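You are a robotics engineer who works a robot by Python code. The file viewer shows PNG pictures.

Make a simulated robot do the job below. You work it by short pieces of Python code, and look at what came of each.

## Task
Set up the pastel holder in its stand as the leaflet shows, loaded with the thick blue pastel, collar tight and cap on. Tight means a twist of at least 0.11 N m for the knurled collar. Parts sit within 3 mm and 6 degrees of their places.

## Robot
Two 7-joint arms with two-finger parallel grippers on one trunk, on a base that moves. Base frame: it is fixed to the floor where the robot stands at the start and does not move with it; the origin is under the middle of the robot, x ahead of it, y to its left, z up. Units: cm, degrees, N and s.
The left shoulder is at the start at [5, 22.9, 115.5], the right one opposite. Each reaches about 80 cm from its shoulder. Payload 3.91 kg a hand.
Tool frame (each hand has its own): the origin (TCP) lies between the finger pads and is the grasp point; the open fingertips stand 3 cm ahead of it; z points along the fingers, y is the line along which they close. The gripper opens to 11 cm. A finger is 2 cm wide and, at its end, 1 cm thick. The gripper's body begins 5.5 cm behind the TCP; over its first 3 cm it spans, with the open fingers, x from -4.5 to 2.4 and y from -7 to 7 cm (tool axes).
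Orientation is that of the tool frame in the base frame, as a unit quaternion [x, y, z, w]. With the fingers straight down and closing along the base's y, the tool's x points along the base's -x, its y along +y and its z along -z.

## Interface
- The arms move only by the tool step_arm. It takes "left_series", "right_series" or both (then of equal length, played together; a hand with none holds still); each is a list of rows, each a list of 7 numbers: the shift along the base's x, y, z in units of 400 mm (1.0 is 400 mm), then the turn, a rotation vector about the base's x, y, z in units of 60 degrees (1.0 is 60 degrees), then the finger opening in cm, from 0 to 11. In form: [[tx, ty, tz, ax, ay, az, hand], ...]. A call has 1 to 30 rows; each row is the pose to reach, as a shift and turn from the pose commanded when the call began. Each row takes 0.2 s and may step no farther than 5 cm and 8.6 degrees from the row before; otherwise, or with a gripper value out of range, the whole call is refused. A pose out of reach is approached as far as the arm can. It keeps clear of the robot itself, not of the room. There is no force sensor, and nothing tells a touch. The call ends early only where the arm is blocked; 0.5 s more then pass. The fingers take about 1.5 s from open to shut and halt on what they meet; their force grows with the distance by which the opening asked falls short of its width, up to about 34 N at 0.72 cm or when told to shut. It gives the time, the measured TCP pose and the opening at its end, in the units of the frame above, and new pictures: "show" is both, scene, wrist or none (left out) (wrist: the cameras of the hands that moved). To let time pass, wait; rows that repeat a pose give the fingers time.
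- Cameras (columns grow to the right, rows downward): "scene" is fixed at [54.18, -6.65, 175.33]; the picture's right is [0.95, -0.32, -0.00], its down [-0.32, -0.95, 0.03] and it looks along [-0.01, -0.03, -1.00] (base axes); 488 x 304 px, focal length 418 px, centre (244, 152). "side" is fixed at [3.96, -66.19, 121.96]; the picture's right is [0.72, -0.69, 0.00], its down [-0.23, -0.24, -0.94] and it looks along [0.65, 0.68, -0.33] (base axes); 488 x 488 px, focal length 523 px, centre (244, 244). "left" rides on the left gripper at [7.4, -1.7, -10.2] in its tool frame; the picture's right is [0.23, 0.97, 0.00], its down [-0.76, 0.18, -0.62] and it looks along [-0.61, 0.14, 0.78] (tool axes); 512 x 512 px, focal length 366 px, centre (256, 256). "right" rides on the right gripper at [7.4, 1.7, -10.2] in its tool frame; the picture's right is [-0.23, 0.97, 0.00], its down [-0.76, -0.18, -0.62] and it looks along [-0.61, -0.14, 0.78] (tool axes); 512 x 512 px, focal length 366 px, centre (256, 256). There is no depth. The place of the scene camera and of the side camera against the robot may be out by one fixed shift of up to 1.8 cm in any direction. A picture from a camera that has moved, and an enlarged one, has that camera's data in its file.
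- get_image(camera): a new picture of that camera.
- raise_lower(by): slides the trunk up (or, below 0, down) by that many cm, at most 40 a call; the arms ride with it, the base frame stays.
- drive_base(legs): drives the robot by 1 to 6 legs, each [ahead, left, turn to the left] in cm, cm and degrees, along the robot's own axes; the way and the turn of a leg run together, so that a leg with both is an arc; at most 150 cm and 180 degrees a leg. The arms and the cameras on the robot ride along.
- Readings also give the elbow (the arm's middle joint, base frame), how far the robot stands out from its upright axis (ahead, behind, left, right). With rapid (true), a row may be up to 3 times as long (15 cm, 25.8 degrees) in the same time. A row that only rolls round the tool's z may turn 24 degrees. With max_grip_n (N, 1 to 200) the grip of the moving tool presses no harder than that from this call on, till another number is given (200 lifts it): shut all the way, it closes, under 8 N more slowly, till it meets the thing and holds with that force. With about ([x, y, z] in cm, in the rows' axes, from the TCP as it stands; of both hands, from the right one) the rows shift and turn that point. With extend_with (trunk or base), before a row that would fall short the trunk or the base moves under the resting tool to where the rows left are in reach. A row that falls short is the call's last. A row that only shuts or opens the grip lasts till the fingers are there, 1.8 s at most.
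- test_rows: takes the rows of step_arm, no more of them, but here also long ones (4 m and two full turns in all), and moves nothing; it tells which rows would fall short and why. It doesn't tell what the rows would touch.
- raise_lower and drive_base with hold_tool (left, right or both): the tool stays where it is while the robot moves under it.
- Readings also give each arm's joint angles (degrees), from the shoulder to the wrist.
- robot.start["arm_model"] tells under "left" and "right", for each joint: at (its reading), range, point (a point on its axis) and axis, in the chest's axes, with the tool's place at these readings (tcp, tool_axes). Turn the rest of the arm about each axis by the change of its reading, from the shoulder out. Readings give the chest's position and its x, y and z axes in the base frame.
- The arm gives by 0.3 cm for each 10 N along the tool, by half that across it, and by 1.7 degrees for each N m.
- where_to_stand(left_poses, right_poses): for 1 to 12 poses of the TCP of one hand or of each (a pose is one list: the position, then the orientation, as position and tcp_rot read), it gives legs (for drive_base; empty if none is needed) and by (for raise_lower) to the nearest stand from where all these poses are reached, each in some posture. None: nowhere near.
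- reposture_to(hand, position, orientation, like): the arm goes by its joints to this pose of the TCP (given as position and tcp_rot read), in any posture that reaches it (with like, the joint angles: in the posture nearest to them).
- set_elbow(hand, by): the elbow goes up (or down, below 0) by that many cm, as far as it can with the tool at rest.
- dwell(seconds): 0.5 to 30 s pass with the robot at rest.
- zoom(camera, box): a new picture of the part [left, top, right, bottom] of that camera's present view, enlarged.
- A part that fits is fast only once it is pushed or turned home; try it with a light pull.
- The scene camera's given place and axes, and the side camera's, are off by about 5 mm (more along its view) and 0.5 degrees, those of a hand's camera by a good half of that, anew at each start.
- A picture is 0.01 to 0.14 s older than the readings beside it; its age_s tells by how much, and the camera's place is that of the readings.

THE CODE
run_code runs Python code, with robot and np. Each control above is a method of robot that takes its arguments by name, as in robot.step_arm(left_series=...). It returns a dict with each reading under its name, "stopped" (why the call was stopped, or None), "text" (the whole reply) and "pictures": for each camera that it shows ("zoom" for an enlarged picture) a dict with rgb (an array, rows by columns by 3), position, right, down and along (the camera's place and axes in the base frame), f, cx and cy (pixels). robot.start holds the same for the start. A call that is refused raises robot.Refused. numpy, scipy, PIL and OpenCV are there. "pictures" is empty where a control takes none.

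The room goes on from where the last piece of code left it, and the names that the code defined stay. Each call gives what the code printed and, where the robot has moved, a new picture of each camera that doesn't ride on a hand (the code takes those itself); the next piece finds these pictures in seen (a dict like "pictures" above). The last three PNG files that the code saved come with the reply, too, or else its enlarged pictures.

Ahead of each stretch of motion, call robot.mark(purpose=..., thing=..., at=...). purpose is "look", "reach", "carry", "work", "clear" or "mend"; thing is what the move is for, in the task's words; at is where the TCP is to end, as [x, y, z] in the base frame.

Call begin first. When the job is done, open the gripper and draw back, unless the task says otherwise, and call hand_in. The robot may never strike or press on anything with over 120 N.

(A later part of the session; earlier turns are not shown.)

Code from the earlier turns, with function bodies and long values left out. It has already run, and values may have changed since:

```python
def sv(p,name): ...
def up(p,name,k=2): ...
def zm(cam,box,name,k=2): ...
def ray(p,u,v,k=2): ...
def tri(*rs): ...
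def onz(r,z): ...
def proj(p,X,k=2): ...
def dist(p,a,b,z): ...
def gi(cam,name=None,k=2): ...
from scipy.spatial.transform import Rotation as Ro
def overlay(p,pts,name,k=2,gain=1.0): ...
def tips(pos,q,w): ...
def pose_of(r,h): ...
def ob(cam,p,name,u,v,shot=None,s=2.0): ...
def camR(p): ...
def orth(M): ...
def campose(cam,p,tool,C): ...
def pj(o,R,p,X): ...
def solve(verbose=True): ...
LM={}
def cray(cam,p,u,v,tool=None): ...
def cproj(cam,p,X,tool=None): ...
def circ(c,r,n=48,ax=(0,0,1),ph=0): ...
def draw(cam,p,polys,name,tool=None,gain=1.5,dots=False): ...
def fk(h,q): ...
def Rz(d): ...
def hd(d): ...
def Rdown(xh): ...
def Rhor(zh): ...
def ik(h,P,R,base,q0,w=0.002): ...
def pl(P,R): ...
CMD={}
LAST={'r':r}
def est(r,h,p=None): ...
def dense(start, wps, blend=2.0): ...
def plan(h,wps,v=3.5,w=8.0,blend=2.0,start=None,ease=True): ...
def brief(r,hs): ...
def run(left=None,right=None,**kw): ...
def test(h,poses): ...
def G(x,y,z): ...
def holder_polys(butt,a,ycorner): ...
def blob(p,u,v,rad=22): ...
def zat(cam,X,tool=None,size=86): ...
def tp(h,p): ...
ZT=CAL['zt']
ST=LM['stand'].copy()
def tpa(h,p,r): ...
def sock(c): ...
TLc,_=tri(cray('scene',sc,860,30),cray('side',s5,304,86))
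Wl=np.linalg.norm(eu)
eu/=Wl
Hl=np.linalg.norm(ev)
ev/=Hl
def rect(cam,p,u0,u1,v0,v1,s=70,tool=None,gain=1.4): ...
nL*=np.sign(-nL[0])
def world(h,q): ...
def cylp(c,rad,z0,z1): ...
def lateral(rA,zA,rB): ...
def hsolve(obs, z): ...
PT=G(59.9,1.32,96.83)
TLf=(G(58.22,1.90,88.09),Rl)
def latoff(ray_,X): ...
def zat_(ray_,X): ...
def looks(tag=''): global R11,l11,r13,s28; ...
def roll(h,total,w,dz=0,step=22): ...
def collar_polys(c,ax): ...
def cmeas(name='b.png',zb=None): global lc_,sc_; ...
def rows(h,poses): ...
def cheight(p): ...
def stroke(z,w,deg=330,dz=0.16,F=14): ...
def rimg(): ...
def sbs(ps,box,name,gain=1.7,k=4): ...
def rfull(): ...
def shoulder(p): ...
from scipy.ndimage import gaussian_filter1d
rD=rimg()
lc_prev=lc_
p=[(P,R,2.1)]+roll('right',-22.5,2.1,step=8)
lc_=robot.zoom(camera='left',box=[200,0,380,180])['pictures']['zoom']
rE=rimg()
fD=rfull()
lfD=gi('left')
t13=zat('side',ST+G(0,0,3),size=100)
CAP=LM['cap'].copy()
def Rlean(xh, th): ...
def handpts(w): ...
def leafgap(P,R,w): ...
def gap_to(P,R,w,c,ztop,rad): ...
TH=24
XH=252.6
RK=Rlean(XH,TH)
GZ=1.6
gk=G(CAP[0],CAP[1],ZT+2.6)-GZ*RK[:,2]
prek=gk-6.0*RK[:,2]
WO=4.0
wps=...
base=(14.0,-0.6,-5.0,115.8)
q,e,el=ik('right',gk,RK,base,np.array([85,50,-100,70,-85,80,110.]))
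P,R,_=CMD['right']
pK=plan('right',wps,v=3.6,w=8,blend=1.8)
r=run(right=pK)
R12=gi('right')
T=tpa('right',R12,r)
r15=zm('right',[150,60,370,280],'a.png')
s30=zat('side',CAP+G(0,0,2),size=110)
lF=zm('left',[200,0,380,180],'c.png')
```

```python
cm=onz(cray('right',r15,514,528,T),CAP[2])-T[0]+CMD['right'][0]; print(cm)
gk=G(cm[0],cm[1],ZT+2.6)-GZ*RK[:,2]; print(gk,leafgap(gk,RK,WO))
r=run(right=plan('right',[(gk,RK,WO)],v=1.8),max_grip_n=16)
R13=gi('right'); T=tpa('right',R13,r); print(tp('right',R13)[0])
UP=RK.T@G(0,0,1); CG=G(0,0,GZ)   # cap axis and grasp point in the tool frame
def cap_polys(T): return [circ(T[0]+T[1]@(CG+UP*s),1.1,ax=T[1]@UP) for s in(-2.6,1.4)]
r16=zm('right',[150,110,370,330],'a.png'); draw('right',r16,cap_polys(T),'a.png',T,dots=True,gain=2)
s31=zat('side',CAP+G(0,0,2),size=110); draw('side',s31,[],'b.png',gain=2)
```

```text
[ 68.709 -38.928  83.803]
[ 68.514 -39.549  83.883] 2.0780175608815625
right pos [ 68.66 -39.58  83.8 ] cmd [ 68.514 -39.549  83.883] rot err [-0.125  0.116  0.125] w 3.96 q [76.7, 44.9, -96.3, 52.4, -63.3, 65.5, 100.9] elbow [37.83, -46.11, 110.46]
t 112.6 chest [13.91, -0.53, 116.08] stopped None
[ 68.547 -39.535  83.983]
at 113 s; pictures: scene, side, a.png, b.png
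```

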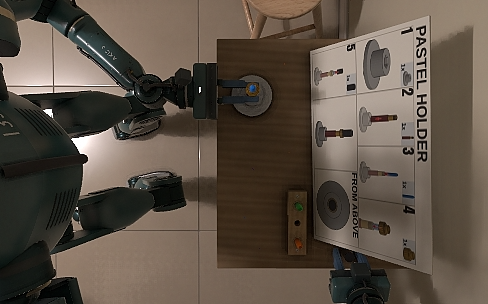

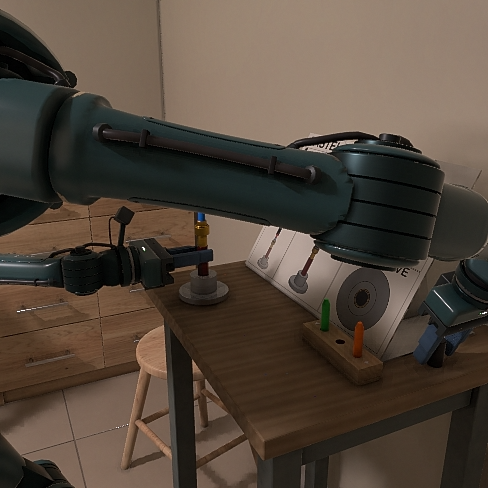

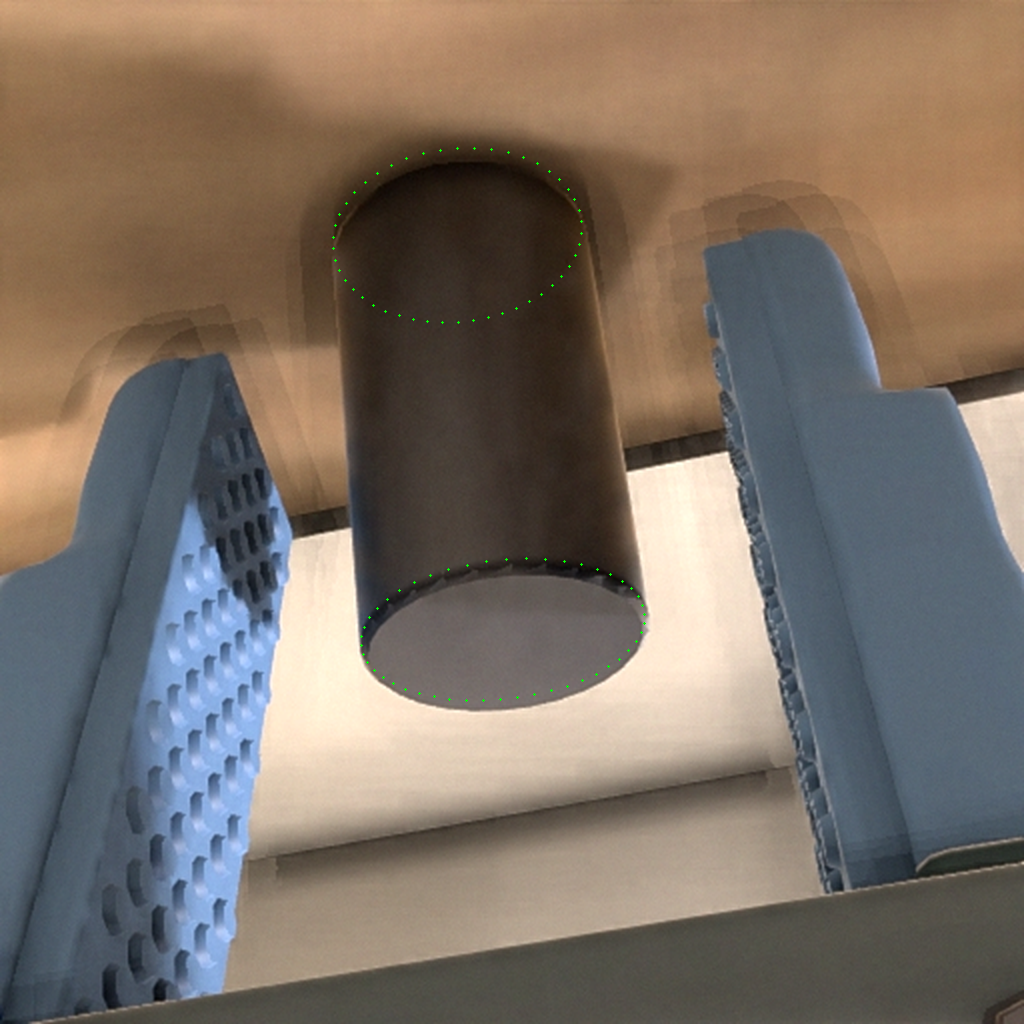

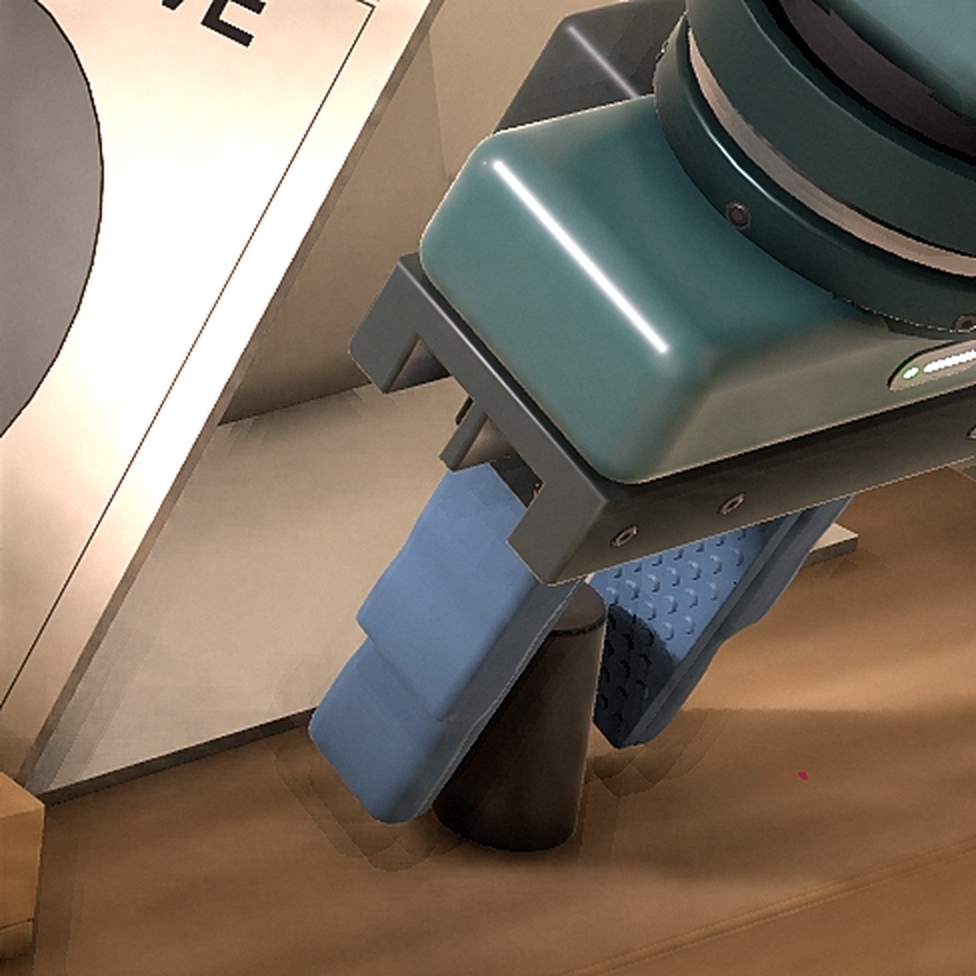

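```python
WK=1.75
r=run(right=[(gk,RK,2.7),(gk,RK,WK),(gk,RK,WK)])
assert 1.95<r['right_width']<2.3
r17=robot.zoom(camera='right',box=[150,110,370,330])['pictures']['zoom']
RS=Rlean(-70,TH); CB=CG-2.6*UP
ak=G(59.74,1.30,97.45)-RS@CB
wps=[(gk+G(0,0,1.2),RK,WK),(gk-8.5*RK[:,2]+G(0,0,1),RK,WK),(G(61.5,-38.5,98.5),Rlean(262,TH),WK),(ak+G(-0.5,-12,1.6),Rlean(282,TH),WK),(ak+G(0,0,1.5),RS,WK),(ak,RS,WK)]
p=plan('right',wps,v=3.3,blend=1.2)
print(len(p),[round(leafgap(P,R,2.2),1) for P,R,w in p]); print([P+R@CB for P,R,w in p[-5:]]); test('right',p)
robot.mark(purpose='carry',thing='cap',at=list(map(float,ak-G(0,0,4.05))))
r=run(right=p)
R14=gi('right'); T=tpa('right',R14,r); print(tp('right',R14)[0])
r18=zm('right',[150,60,370,280],'a.png'); draw('right',r18,cap_polys(T)+[circ(PT,.3),circ(G(*ST[:2],94.22),.78)],'a.png',T,dots=True,gain=1.6)
s32=zat('side',PT,size=82); draw('side',s32,cap_polys(T)+[circ(PT,.3),circ(G(*ST[:2],94.22),.78)],'b.png',dots=True,gain=1.8)
```

```text
right pos [ 68.65 -39.6   83.78] cmd [ 68.514 -39.549  83.883] rot err [-0.21   0.083 -0.051] w 2.18 q [76.6, 44.9, -96.2, 52.4, -63.3, 65.5, 100.8] elbow [37.83, -46.11, 110.46]
t 114.2 chest [13.91, -0.52, 116.08] stopped None
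20 [np.float64(2.3), np.float64(3.3), np.float64(4.7), np.float64(4.7), np.float64(4.0), np.float64(5.5), np.float64(6.4), np.float64(7.0), np.float64(7.7), np.float64(8.9), np.float64(10.1), np.float64(11.4), np.float64(12.6), np.float64(13.9), np.float64(15.0), np.float64(15.7), np.float64(16.5), np.float64(17.0), np.float64(17.0), np.float64(16.5)]
[array([59.456, -6.926, 99.019]), array([59.567, -3.714, 98.992]), array([59.678, -0.502, 98.965]), array([59.737,  1.214, 98.394]), array([59.74,  1.3 , 97.45])]
every row is in reach
right pos [ 59.94   0.65 101.49] cmd [ 59.963   0.688 101.512] rot err [0.201 0.098 0.088] w 2.18 q [95.6, 14.2, -93.1, 81.3, -65.8, 73.2, 129.0] elbow [46.64, -32.4, 119.15]
t 118.6 chest [13.9, -0.72, 116.23] stopped None
[ 59.935   0.682 101.667]
at 119 s; pictures: scene, side, a.png, b.png
```

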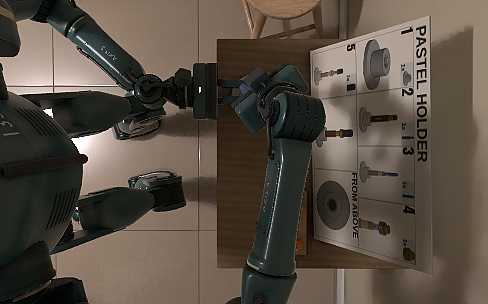

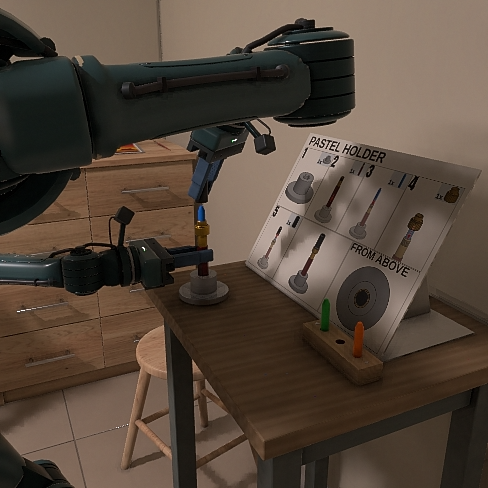

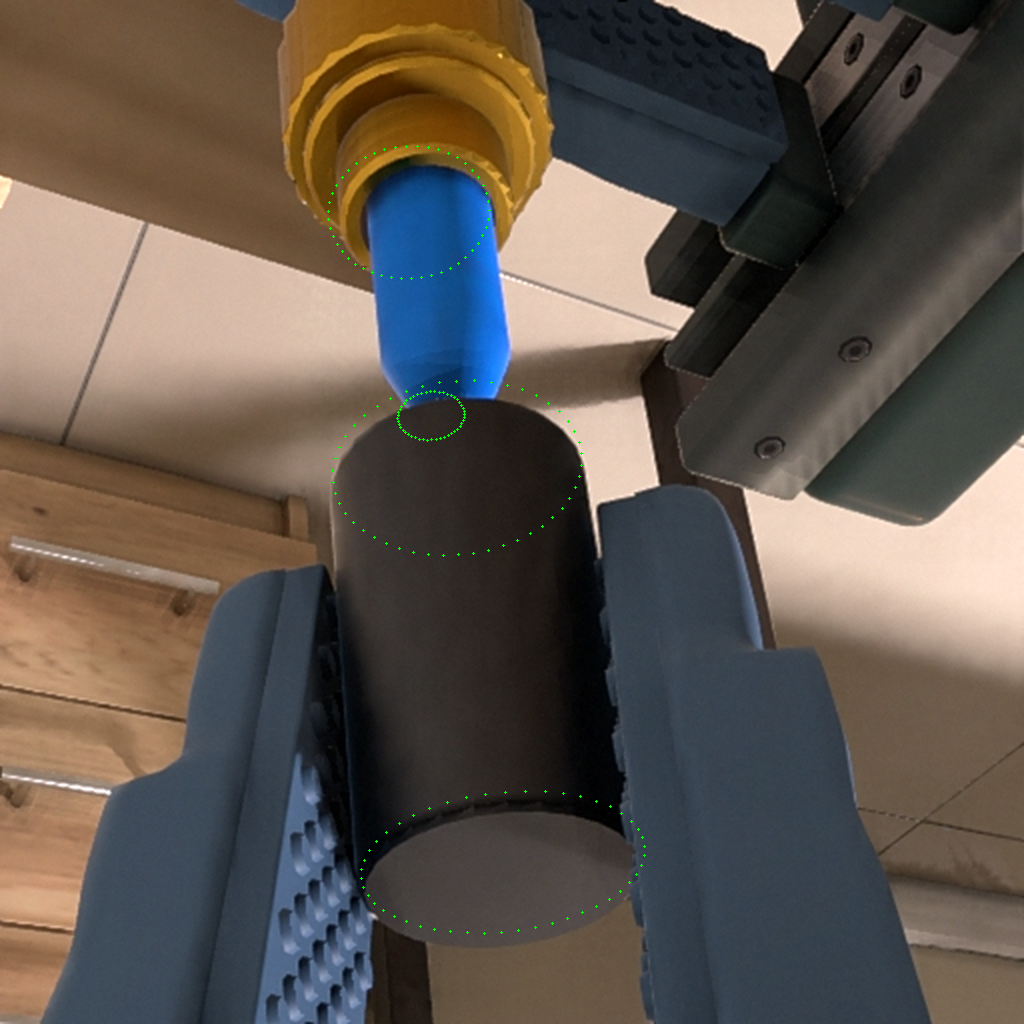

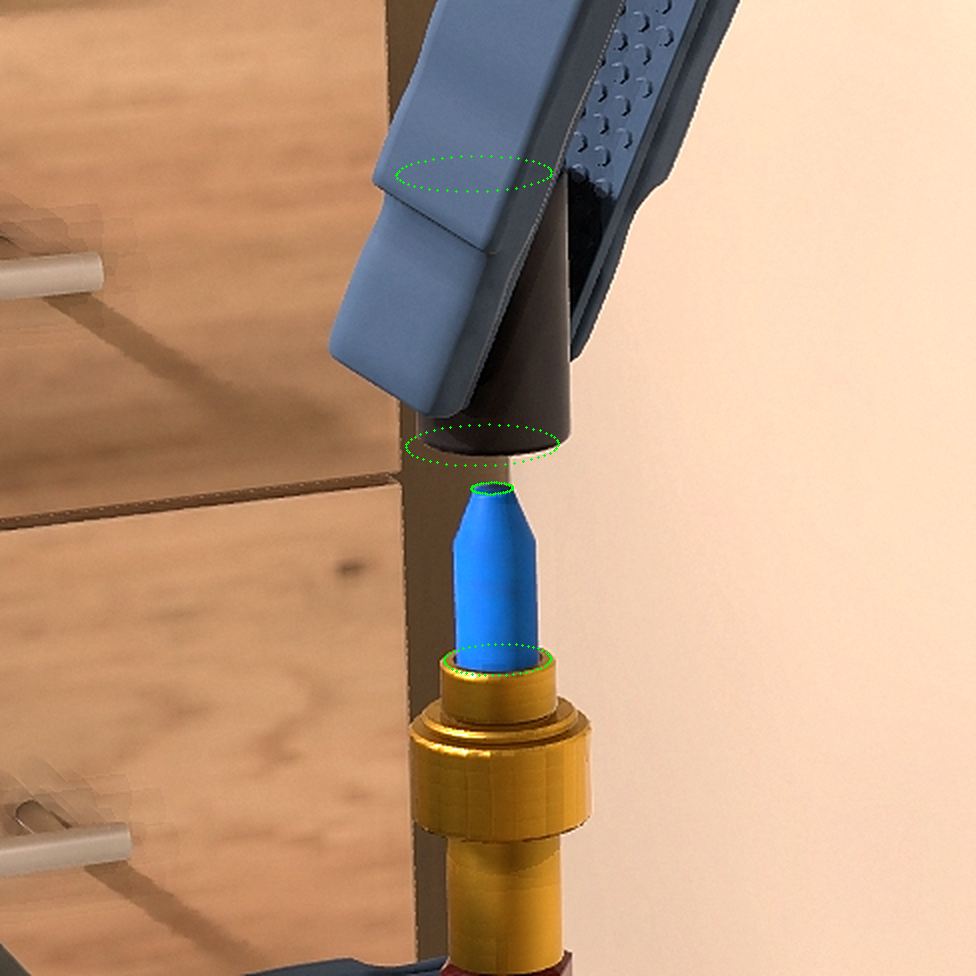

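```python
a=ak+G(0.03,0.08,0)
p=[(a-G(0,0,z),RS,WK) for z in(0.25,0.8,1.5,2.2,2.75,3.05)]
r=run(right=p)
lG=zm('left',[200,0,380,180],'a.png'); draw('left',lG,[],'a.png',TLf,gain=1.8)
s33=zat('side',PT-G(0,0,2),size=70); draw('side',s33,[],'b.png',gain=2)
```

```text
right pos [59.92  0.69 98.4 ] cmd [59.993  0.768 98.462] rot err [0.201 0.098 0.088] w 2.18 q [92.7, 14.1, -94.8, 81.4, -67.9, 70.5, 128.2] elbow [46.51, -31.92, 117.51]
t 120.1 chest [13.9, -0.71, 116.23] stopped None
at 120 s; pictures: scene, side, a.png, b.png
```

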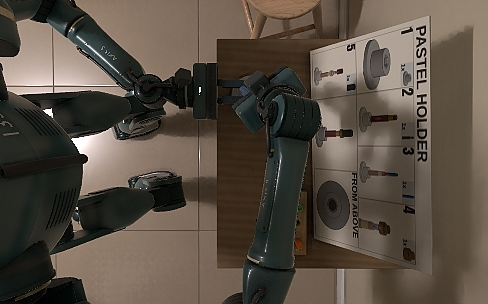

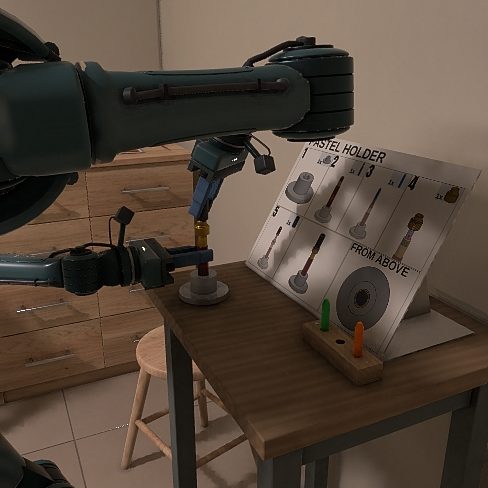

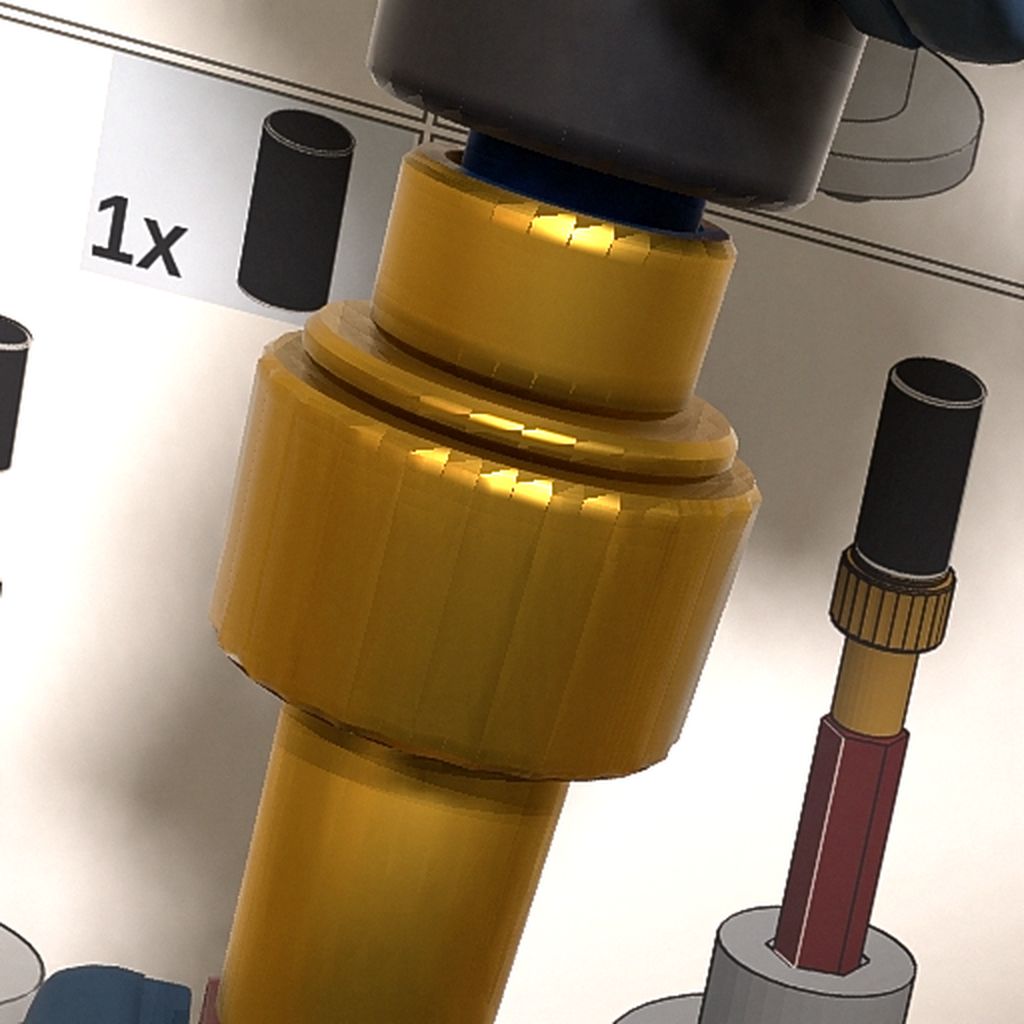

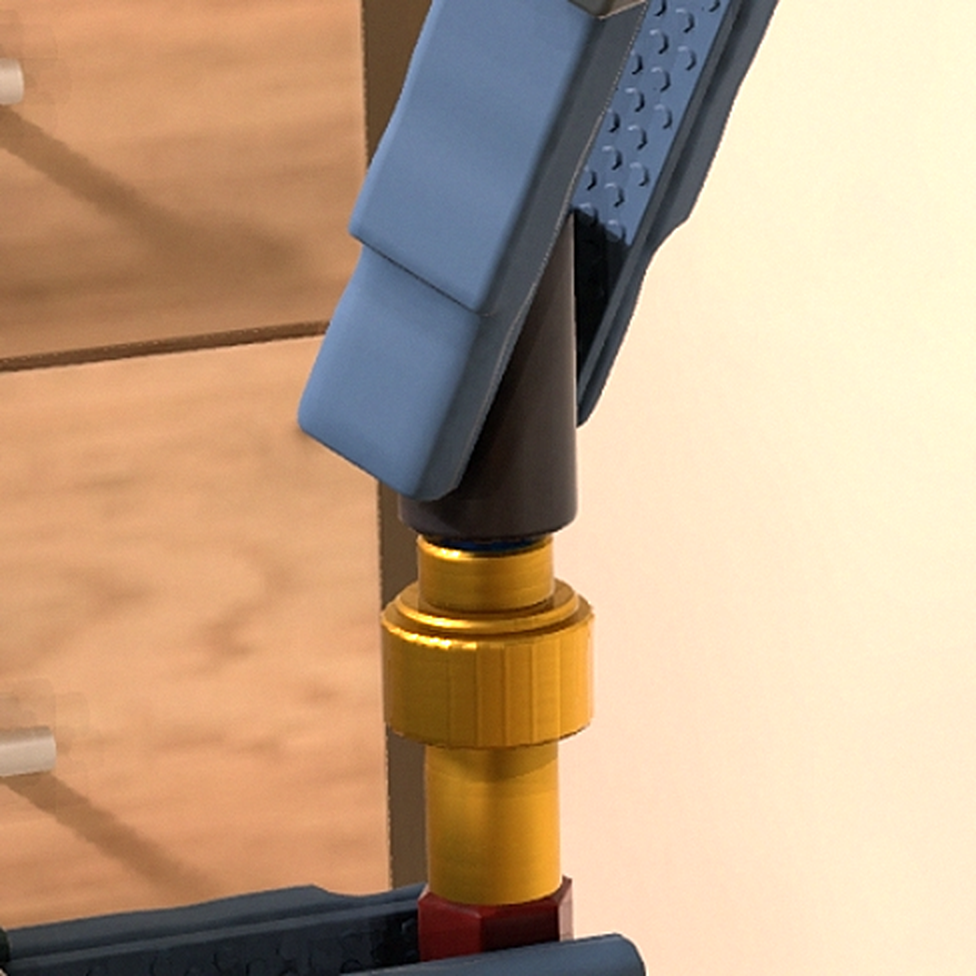

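```python
for n,uv in dict(capL=(368,64),capL2=(377,3),capR=(817,188),capR2=(865,42),neckL=(402,166),neckL2=(372,305),neckR=(736,258),neckR2=(694,395),seatL=(304,330),seatR=(737,440),capbotL=(380,82),capbotR=(800,207)).items():
    rr=cray('left',lG,*uv,TLf); print(n,round(latoff(rr,ST),3),round(zat_(rr,ST),2))
for n,uv in dict(capL=(398,512),capR=(577,512),capR2=(574,230),neckL=(419,575),neckR=(553,575),kL=(384,680),kR=(594,680)).items():
    rr=cray('side',s33,*uv); print(n,round(latoff(rr,ST),3),round(zat_(rr,ST),2))
```

```text
capL 1.117 94.49
capL2 1.134 94.74
capR -1.118 94.53
capR2 -1.116 95.13
neckL 0.853 94.13
neckL2 0.848 93.51
neckR -0.849 94.15
neckR2 -0.855 93.53
seatL 1.158 93.32
seatR -1.135 93.39
capbotL 1.043 94.44
capbotR -1.069 94.44
capL 1.08 94.57
capR -1.15 94.51
capR2 -1.203 98.15
neckL 0.846 93.74
neckR -0.829 93.69
kL 1.329 92.37
kR -1.309 92.29
at 120 s; pictures: none, as the robot has not moved
```

```python
b0=CMD['right'][0]+G(-0.045,0.015,0)
robot.mark(purpose='work',thing='cap',at=list(map(float,b0-G(0,0,1.05))))
p=[(b0-G(0,0,z),RS,WK) for z in(0.12,0.32,0.56,0.8,1.02,1.22,1.4,1.4)]
r=run(right=p)
R15=gi('right'); print(tp('right',R15)[0])
lH=zm('left',[200,0,380,180],'a.png'); draw('left',lH,[],'a.png',TLf,gain=1.8)
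s34=zat('side',PT-G(0,0,2),size=70); draw('side',s34,[],'b.png',gain=2)
r19=zm('right',[150,60,370,280],'c.png'); draw('right',r19,[],'c.png',gain=1.6)
```

```text
right pos [59.93  0.86 97.33] cmd [59.948  0.783 97.062] rot err [ 0.273  0.047 -0.023] w 2.18 q [91.8, 13.9, -95.4, 81.2, -68.6, 69.6, 127.9] elbow [46.74, -32.19, 117.09]
t 121.8 chest [13.86, -0.72, 116.24] stopped None
[60.045  0.751 97.505]
at 122 s; pictures: scene, side, a.png, b.png, c.png
```

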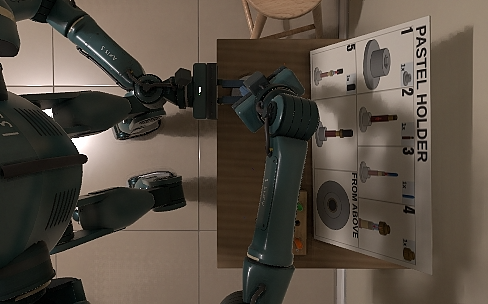

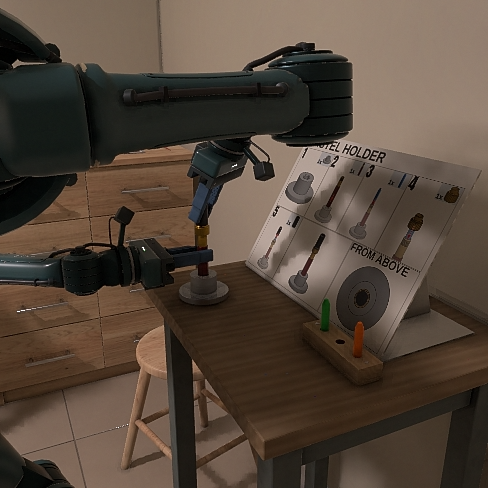

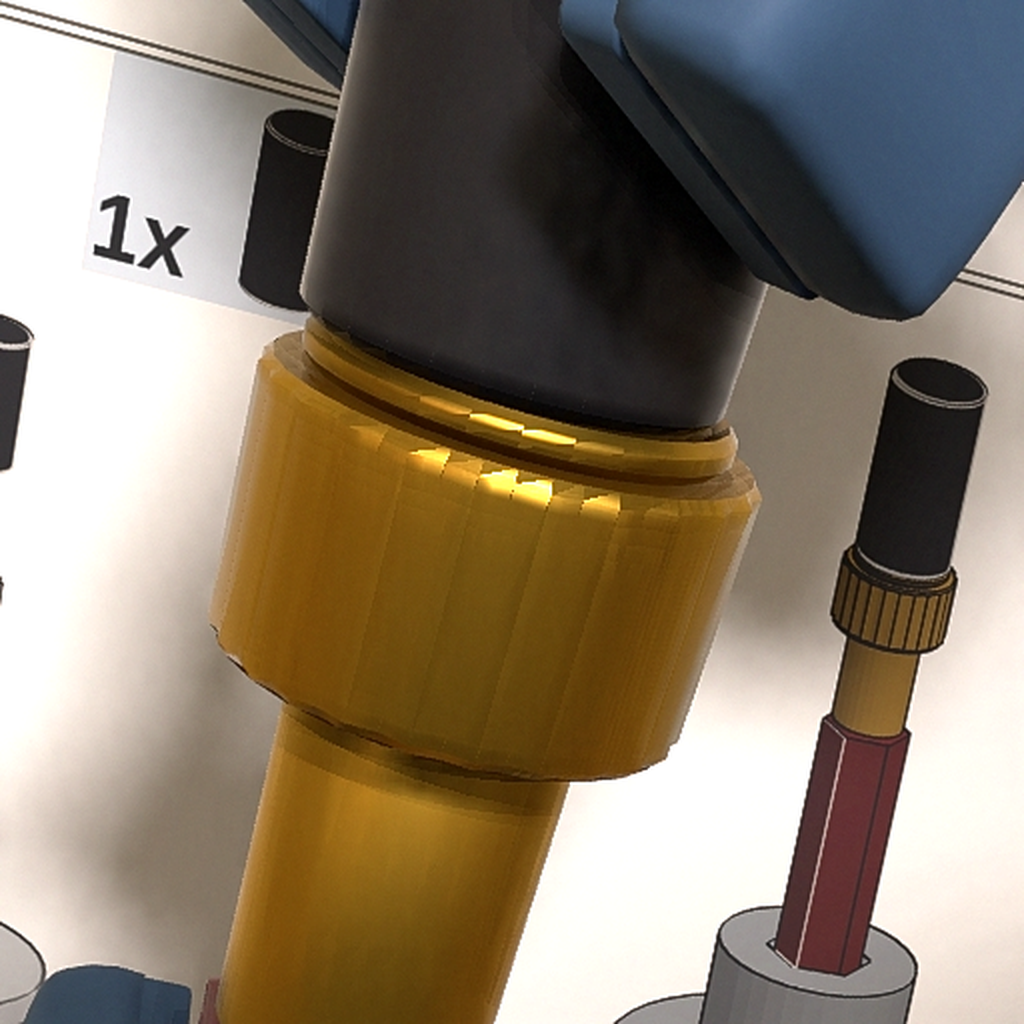

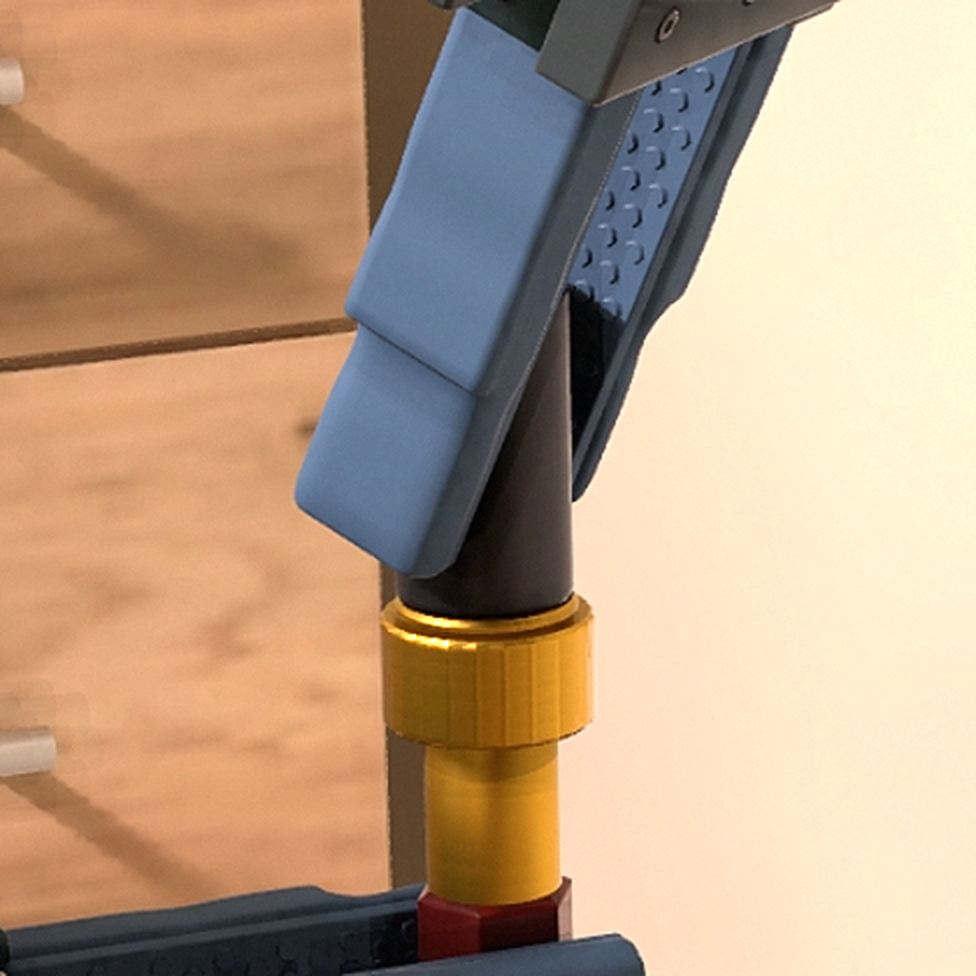

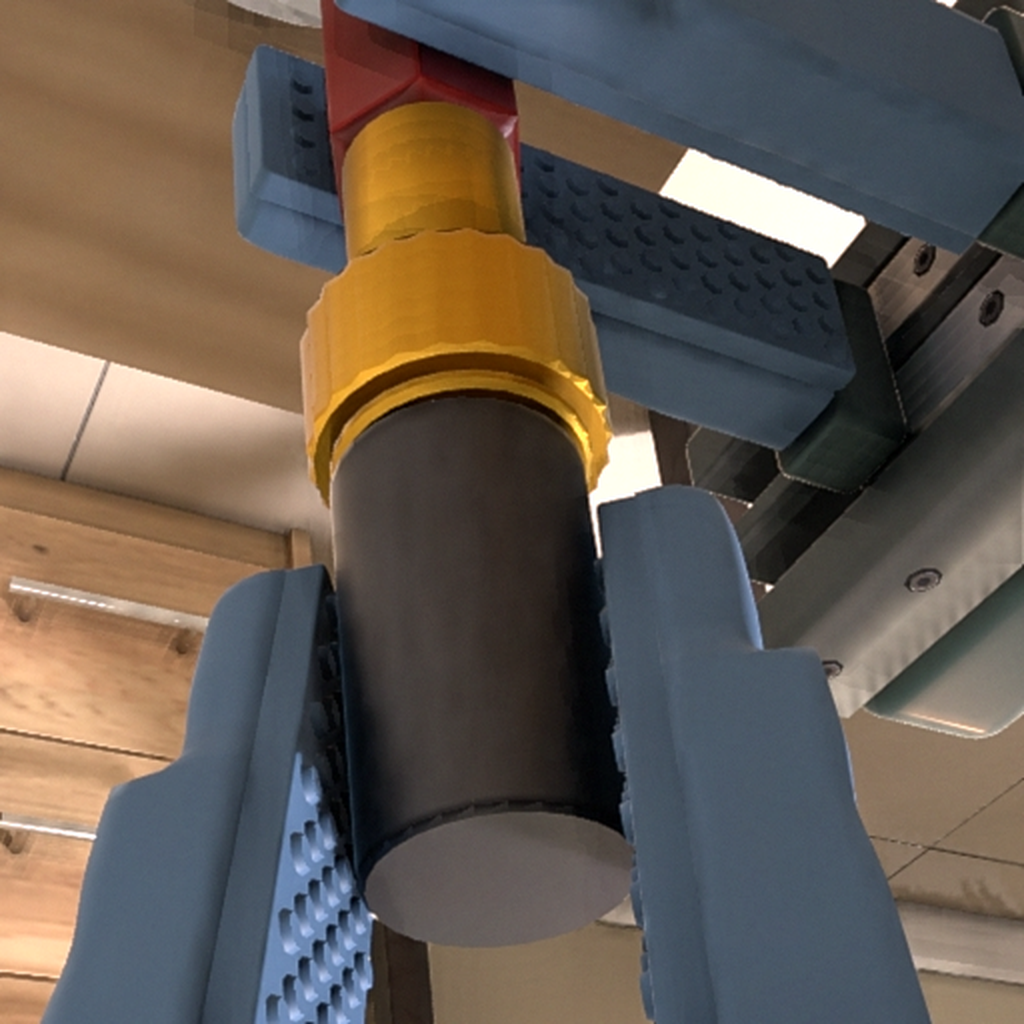

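```python
r=run(right=[(b0-G(0,0,z),RS,WK) for z in(1.15,0.94,0.94)])
lI=robot.zoom(camera='left',box=[200,0,380,180])['pictures']['zoom']
sbs([lH,lI],(135,110,400,270),'a.png',k=3,gain=2.2)
s35=zat('side',PT-G(0,0,2),size=70)
sbs([s34,s35],(140,220,310,470),'b.png',k=3,gain=2)
```

```text
right pos [59.95  0.73 97.34] cmd [59.948  0.783 97.522] rot err [0.201 0.098 0.088] w 2.18 q [91.9, 14.0, -95.3, 81.3, -68.5, 69.7, 128.0] elbow [46.81, -32.26, 117.13]
t 122.5 chest [13.9, -0.71, 116.22] stopped None
at 123 s; pictures: scene, side, a.png, b.png
```

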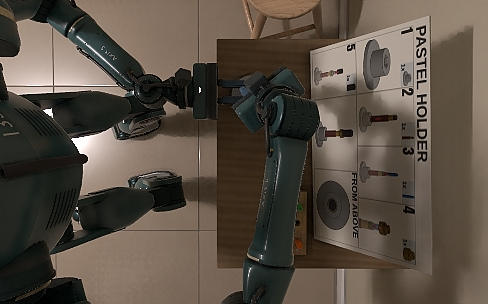

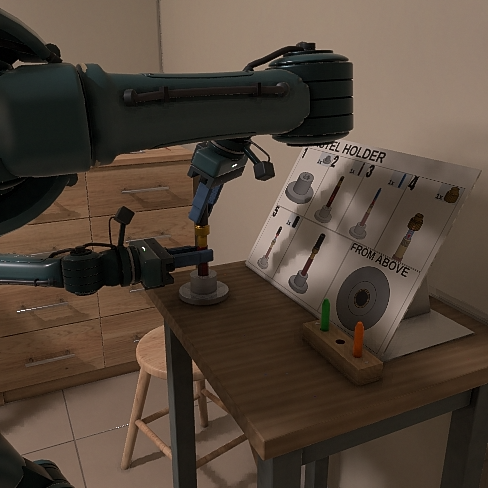

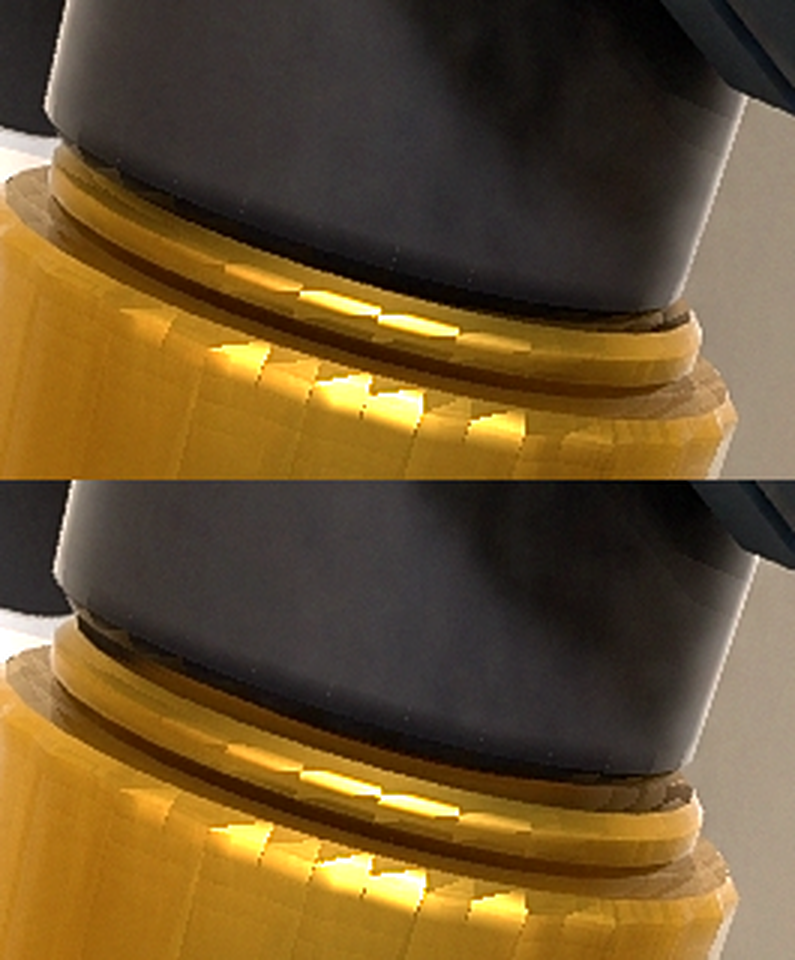

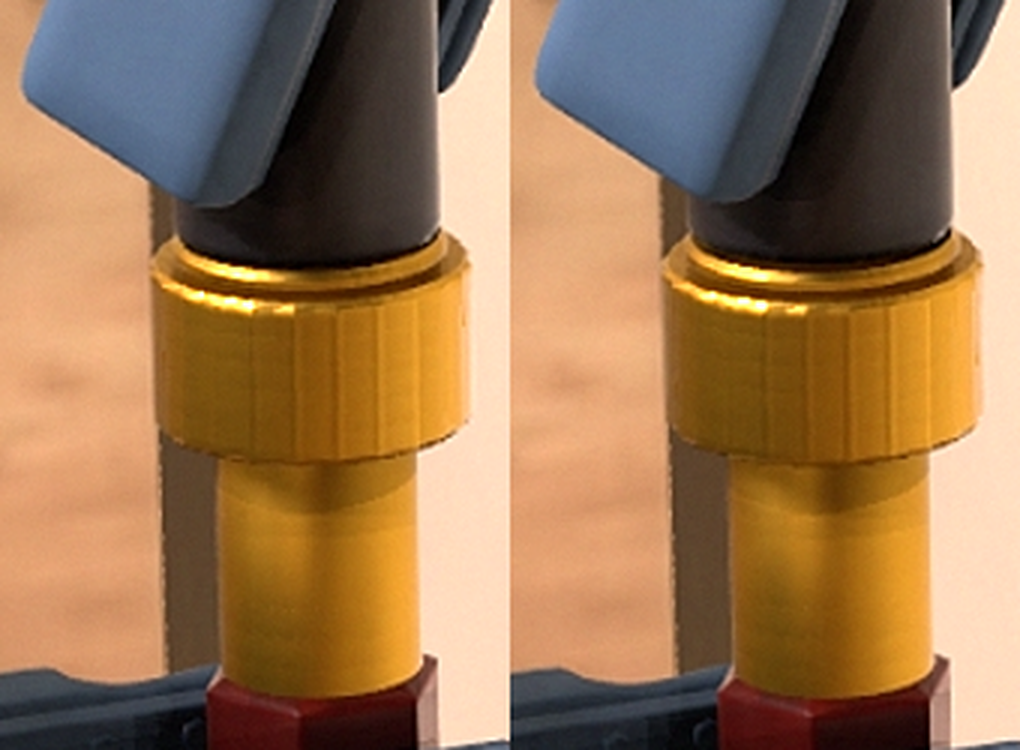

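```python
from scipy.ndimage import map_coordinates
def rimz(p,angs=(150,170,190,210)):
    a=np.asarray(p['rgb']).astype(float); zs=np.arange(93.2,94.9,0.002); out=[]
    for ang in angs:
        pts=np.array([cproj('left',p,G(*ST[:2],z)+1.08*hd(ang-18.7),TLf) for z in zs])/2-.5
        out.append([map_coordinates(a[...,c],[pts[:,1],pts[:,0]],order=1) for c in(0,2)])
    return zs,np.mean(out,0)
import matplotlib; matplotlib.use('Agg'); import matplotlib.pyplot as plt
plt.figure(figsize=(11,6))
for n,pic,off in(('free -0.94',lG,-0.94),('pressed',lH,0),('pulled',lI,0)):
    zs,pr=rimz(pic); plt.plot(zs+off,pr[1],label=n+' blue'); 
    if off==0: plt.plot(zs+off,pr[0],'--',label=n+' red')
plt.xlim(93.25,93.9); plt.legend(); plt.grid(); plt.savefig('a.png')
draw('left',lI,[],'b.png',TLf,gain=1.8)
for n,pic,uv in(('free',lG,(368,64)),('pressed',lH,(300,297))): print(n,zat_(cray('left',pic,*uv,TLf),ST))
```

```text
Traceback (most recent call last):
  File "code66", line 9, in <module>
    import matplotlib; matplotlib.use('Agg'); import matplotlib.pyplot as plt
    ^^^^^^^^^^^^^^^^^
ModuleNotFoundError: No module named 'matplotlib'
at 123 s; pictures: none, as the robot has not moved
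```

```python
for n,pic in(('free',lG),('pressed',lH),('pulled',lI)):
    a=np.asarray(pic['rgb']).astype(float); out=[]
    for ang in (135,160,180,200,225):
        zs=np.arange(93.3,94.9,0.002)
        pts=np.array([cproj('left',pic,G(*ST[:2],z)+1.09*hd(ang-18.7),TLf) for z in zs])/2-.5
        pr=gaussian_filter1d(map_coordinates(a[...,2],[pts[:,1],pts[:,0]],order=1),4)
        lo,hi=(94.38,94.65) if n=='free' else (93.36,93.7)
        m=(zs>lo)&(zs<hi); out.append(round(float(zs[m][np.argmax(np.gradient(pr)[m])]),3))
    print(n,out)
sbs([lG,lH,lI],(140,10,230,190),'a.png',k=4,gain=2.2)
sbs([lG,lH,lI],(340,60,430,240),'b.png',k=4,gain=2.2)
```

```text
free [94.416, 94.432, 94.558, 94.528, 94.382]
pressed [93.466, 93.474, 93.388, 93.474, 93.486]
pulled [93.53, 93.53, 93.388, 93.536, 93.54]
at 123 s; pictures: a.png, b.png
```

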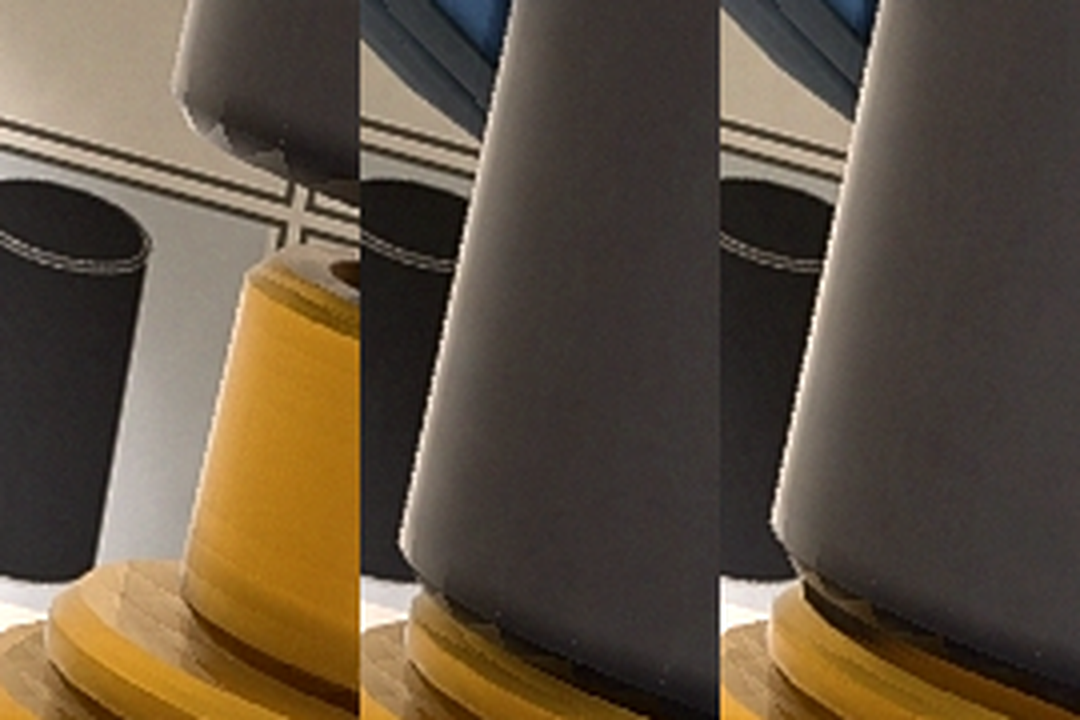

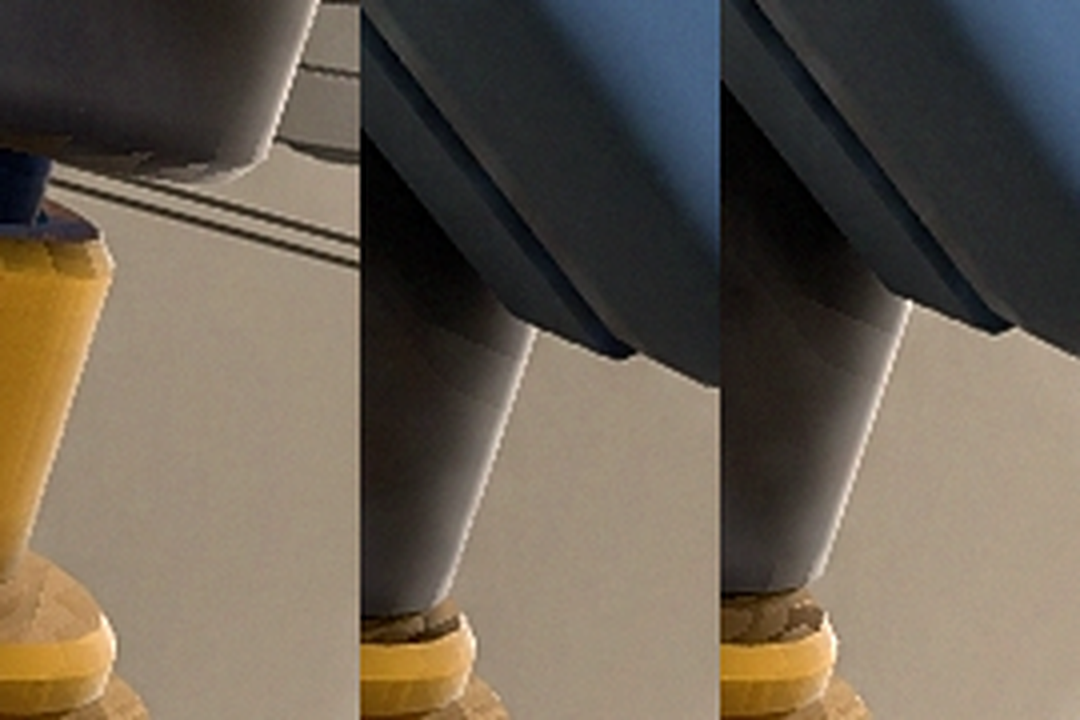

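```python
r=run(right=[(b0-G(0,0,0.78),RS,WK)])
lJ=robot.zoom(camera='left',box=[200,0,380,180])['pictures']['zoom']
sbs([lH,lI,lJ],(140,60,230,240),'a.png',k=4,gain=2.2)
sbs([lI,lJ],(135,110,400,270),'b.png',k=3,gain=2.2)
for uv in [(366.5,66.5),(300.5,293.5),(306,281)]: print(zat_(cray('left',lJ,*uv,TLf),ST))
```

```text
right pos [60.02  0.74 97.68] cmd [59.948  0.783 97.682] rot err [0.201 0.098 0.088] w 2.18 q [92.1, 13.9, -95.2, 81.3, -68.4, 69.9, 128.1] elbow [46.99, -32.21, 117.14]
t 123.0 chest [13.9, -0.71, 116.23] stopped None
94.48241275072809
93.4779521273848
93.53841671356115
at 123 s; pictures: scene, side, a.png, b.png
```

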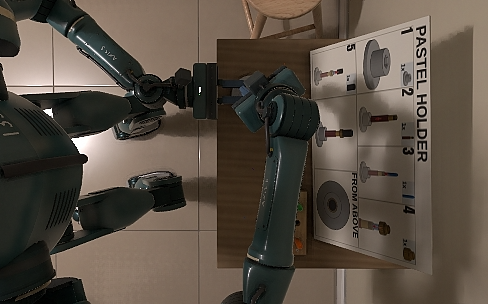

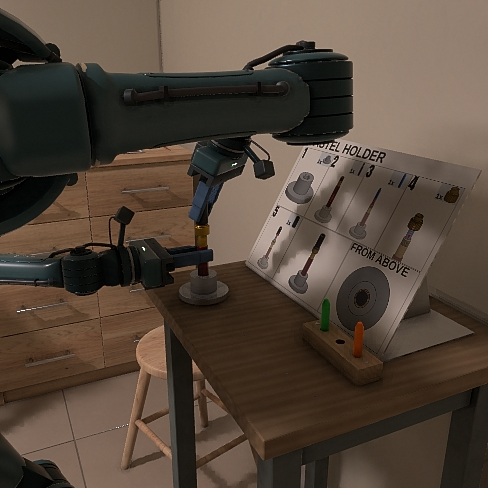

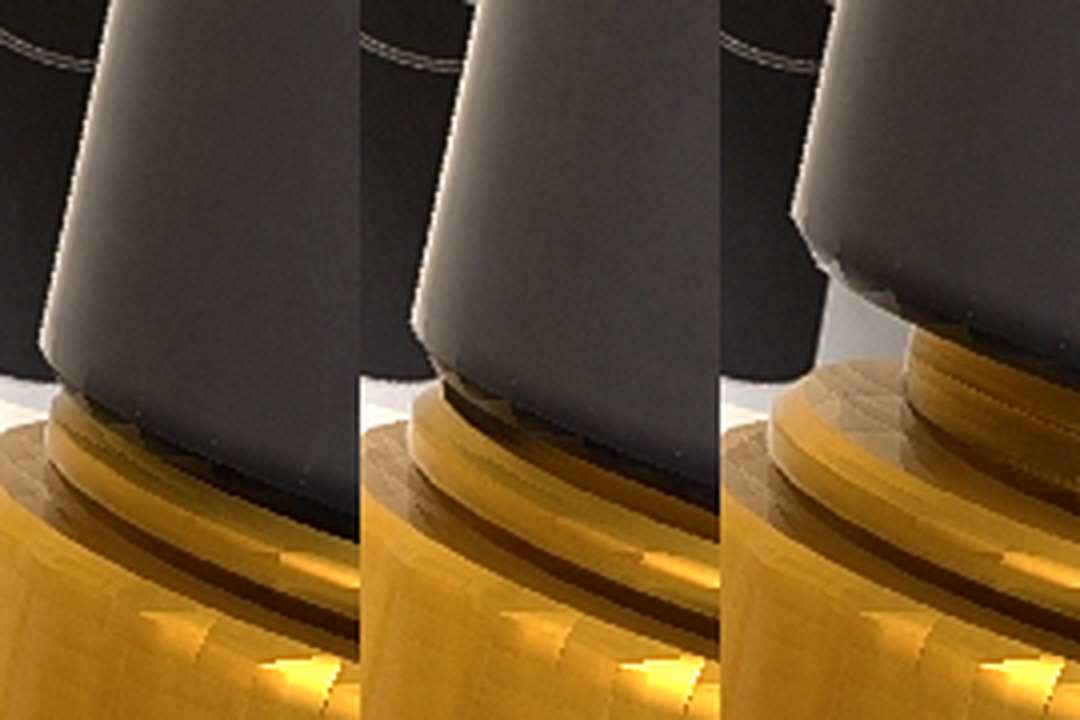

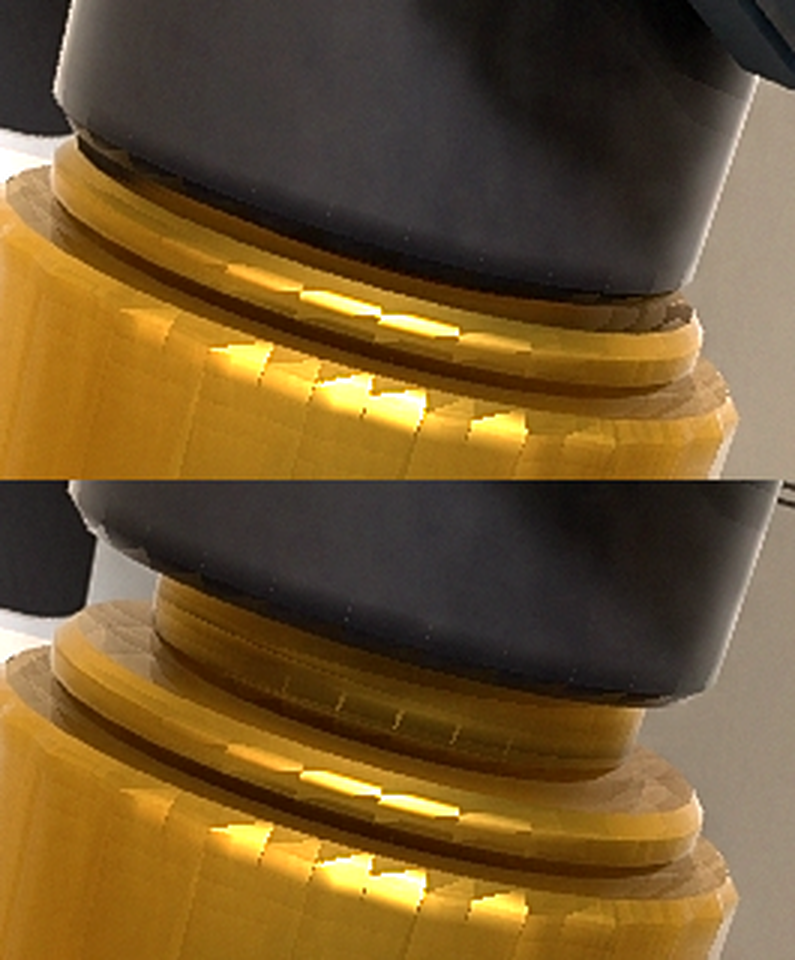

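```python
robot.mark(purpose='mend',thing='cap',at=list(map(float,b0-G(0,0,1.1))))
r=run(right=[(b0-G(0,0,z),RS,WK) for z in(1.0,1.25,1.48,1.48)])
lK=robot.zoom(camera='left',box=[200,0,380,180])['pictures']['zoom']
sbs([lH,lK],(135,110,400,270),'a.png',k=3,gain=2.2)
```

```text
right pos [60.09  0.68 97.33] cmd [59.948  0.783 96.982] rot err [ 0.273  0.047 -0.023] w 2.18 q [91.7, 13.9, -95.4, 81.2, -68.6, 69.6, 127.8] elbow [46.85, -31.85, 116.85]
t 123.9 chest [13.85, -0.72, 116.25] stopped None
at 124 s; pictures: scene, side, a.png
```

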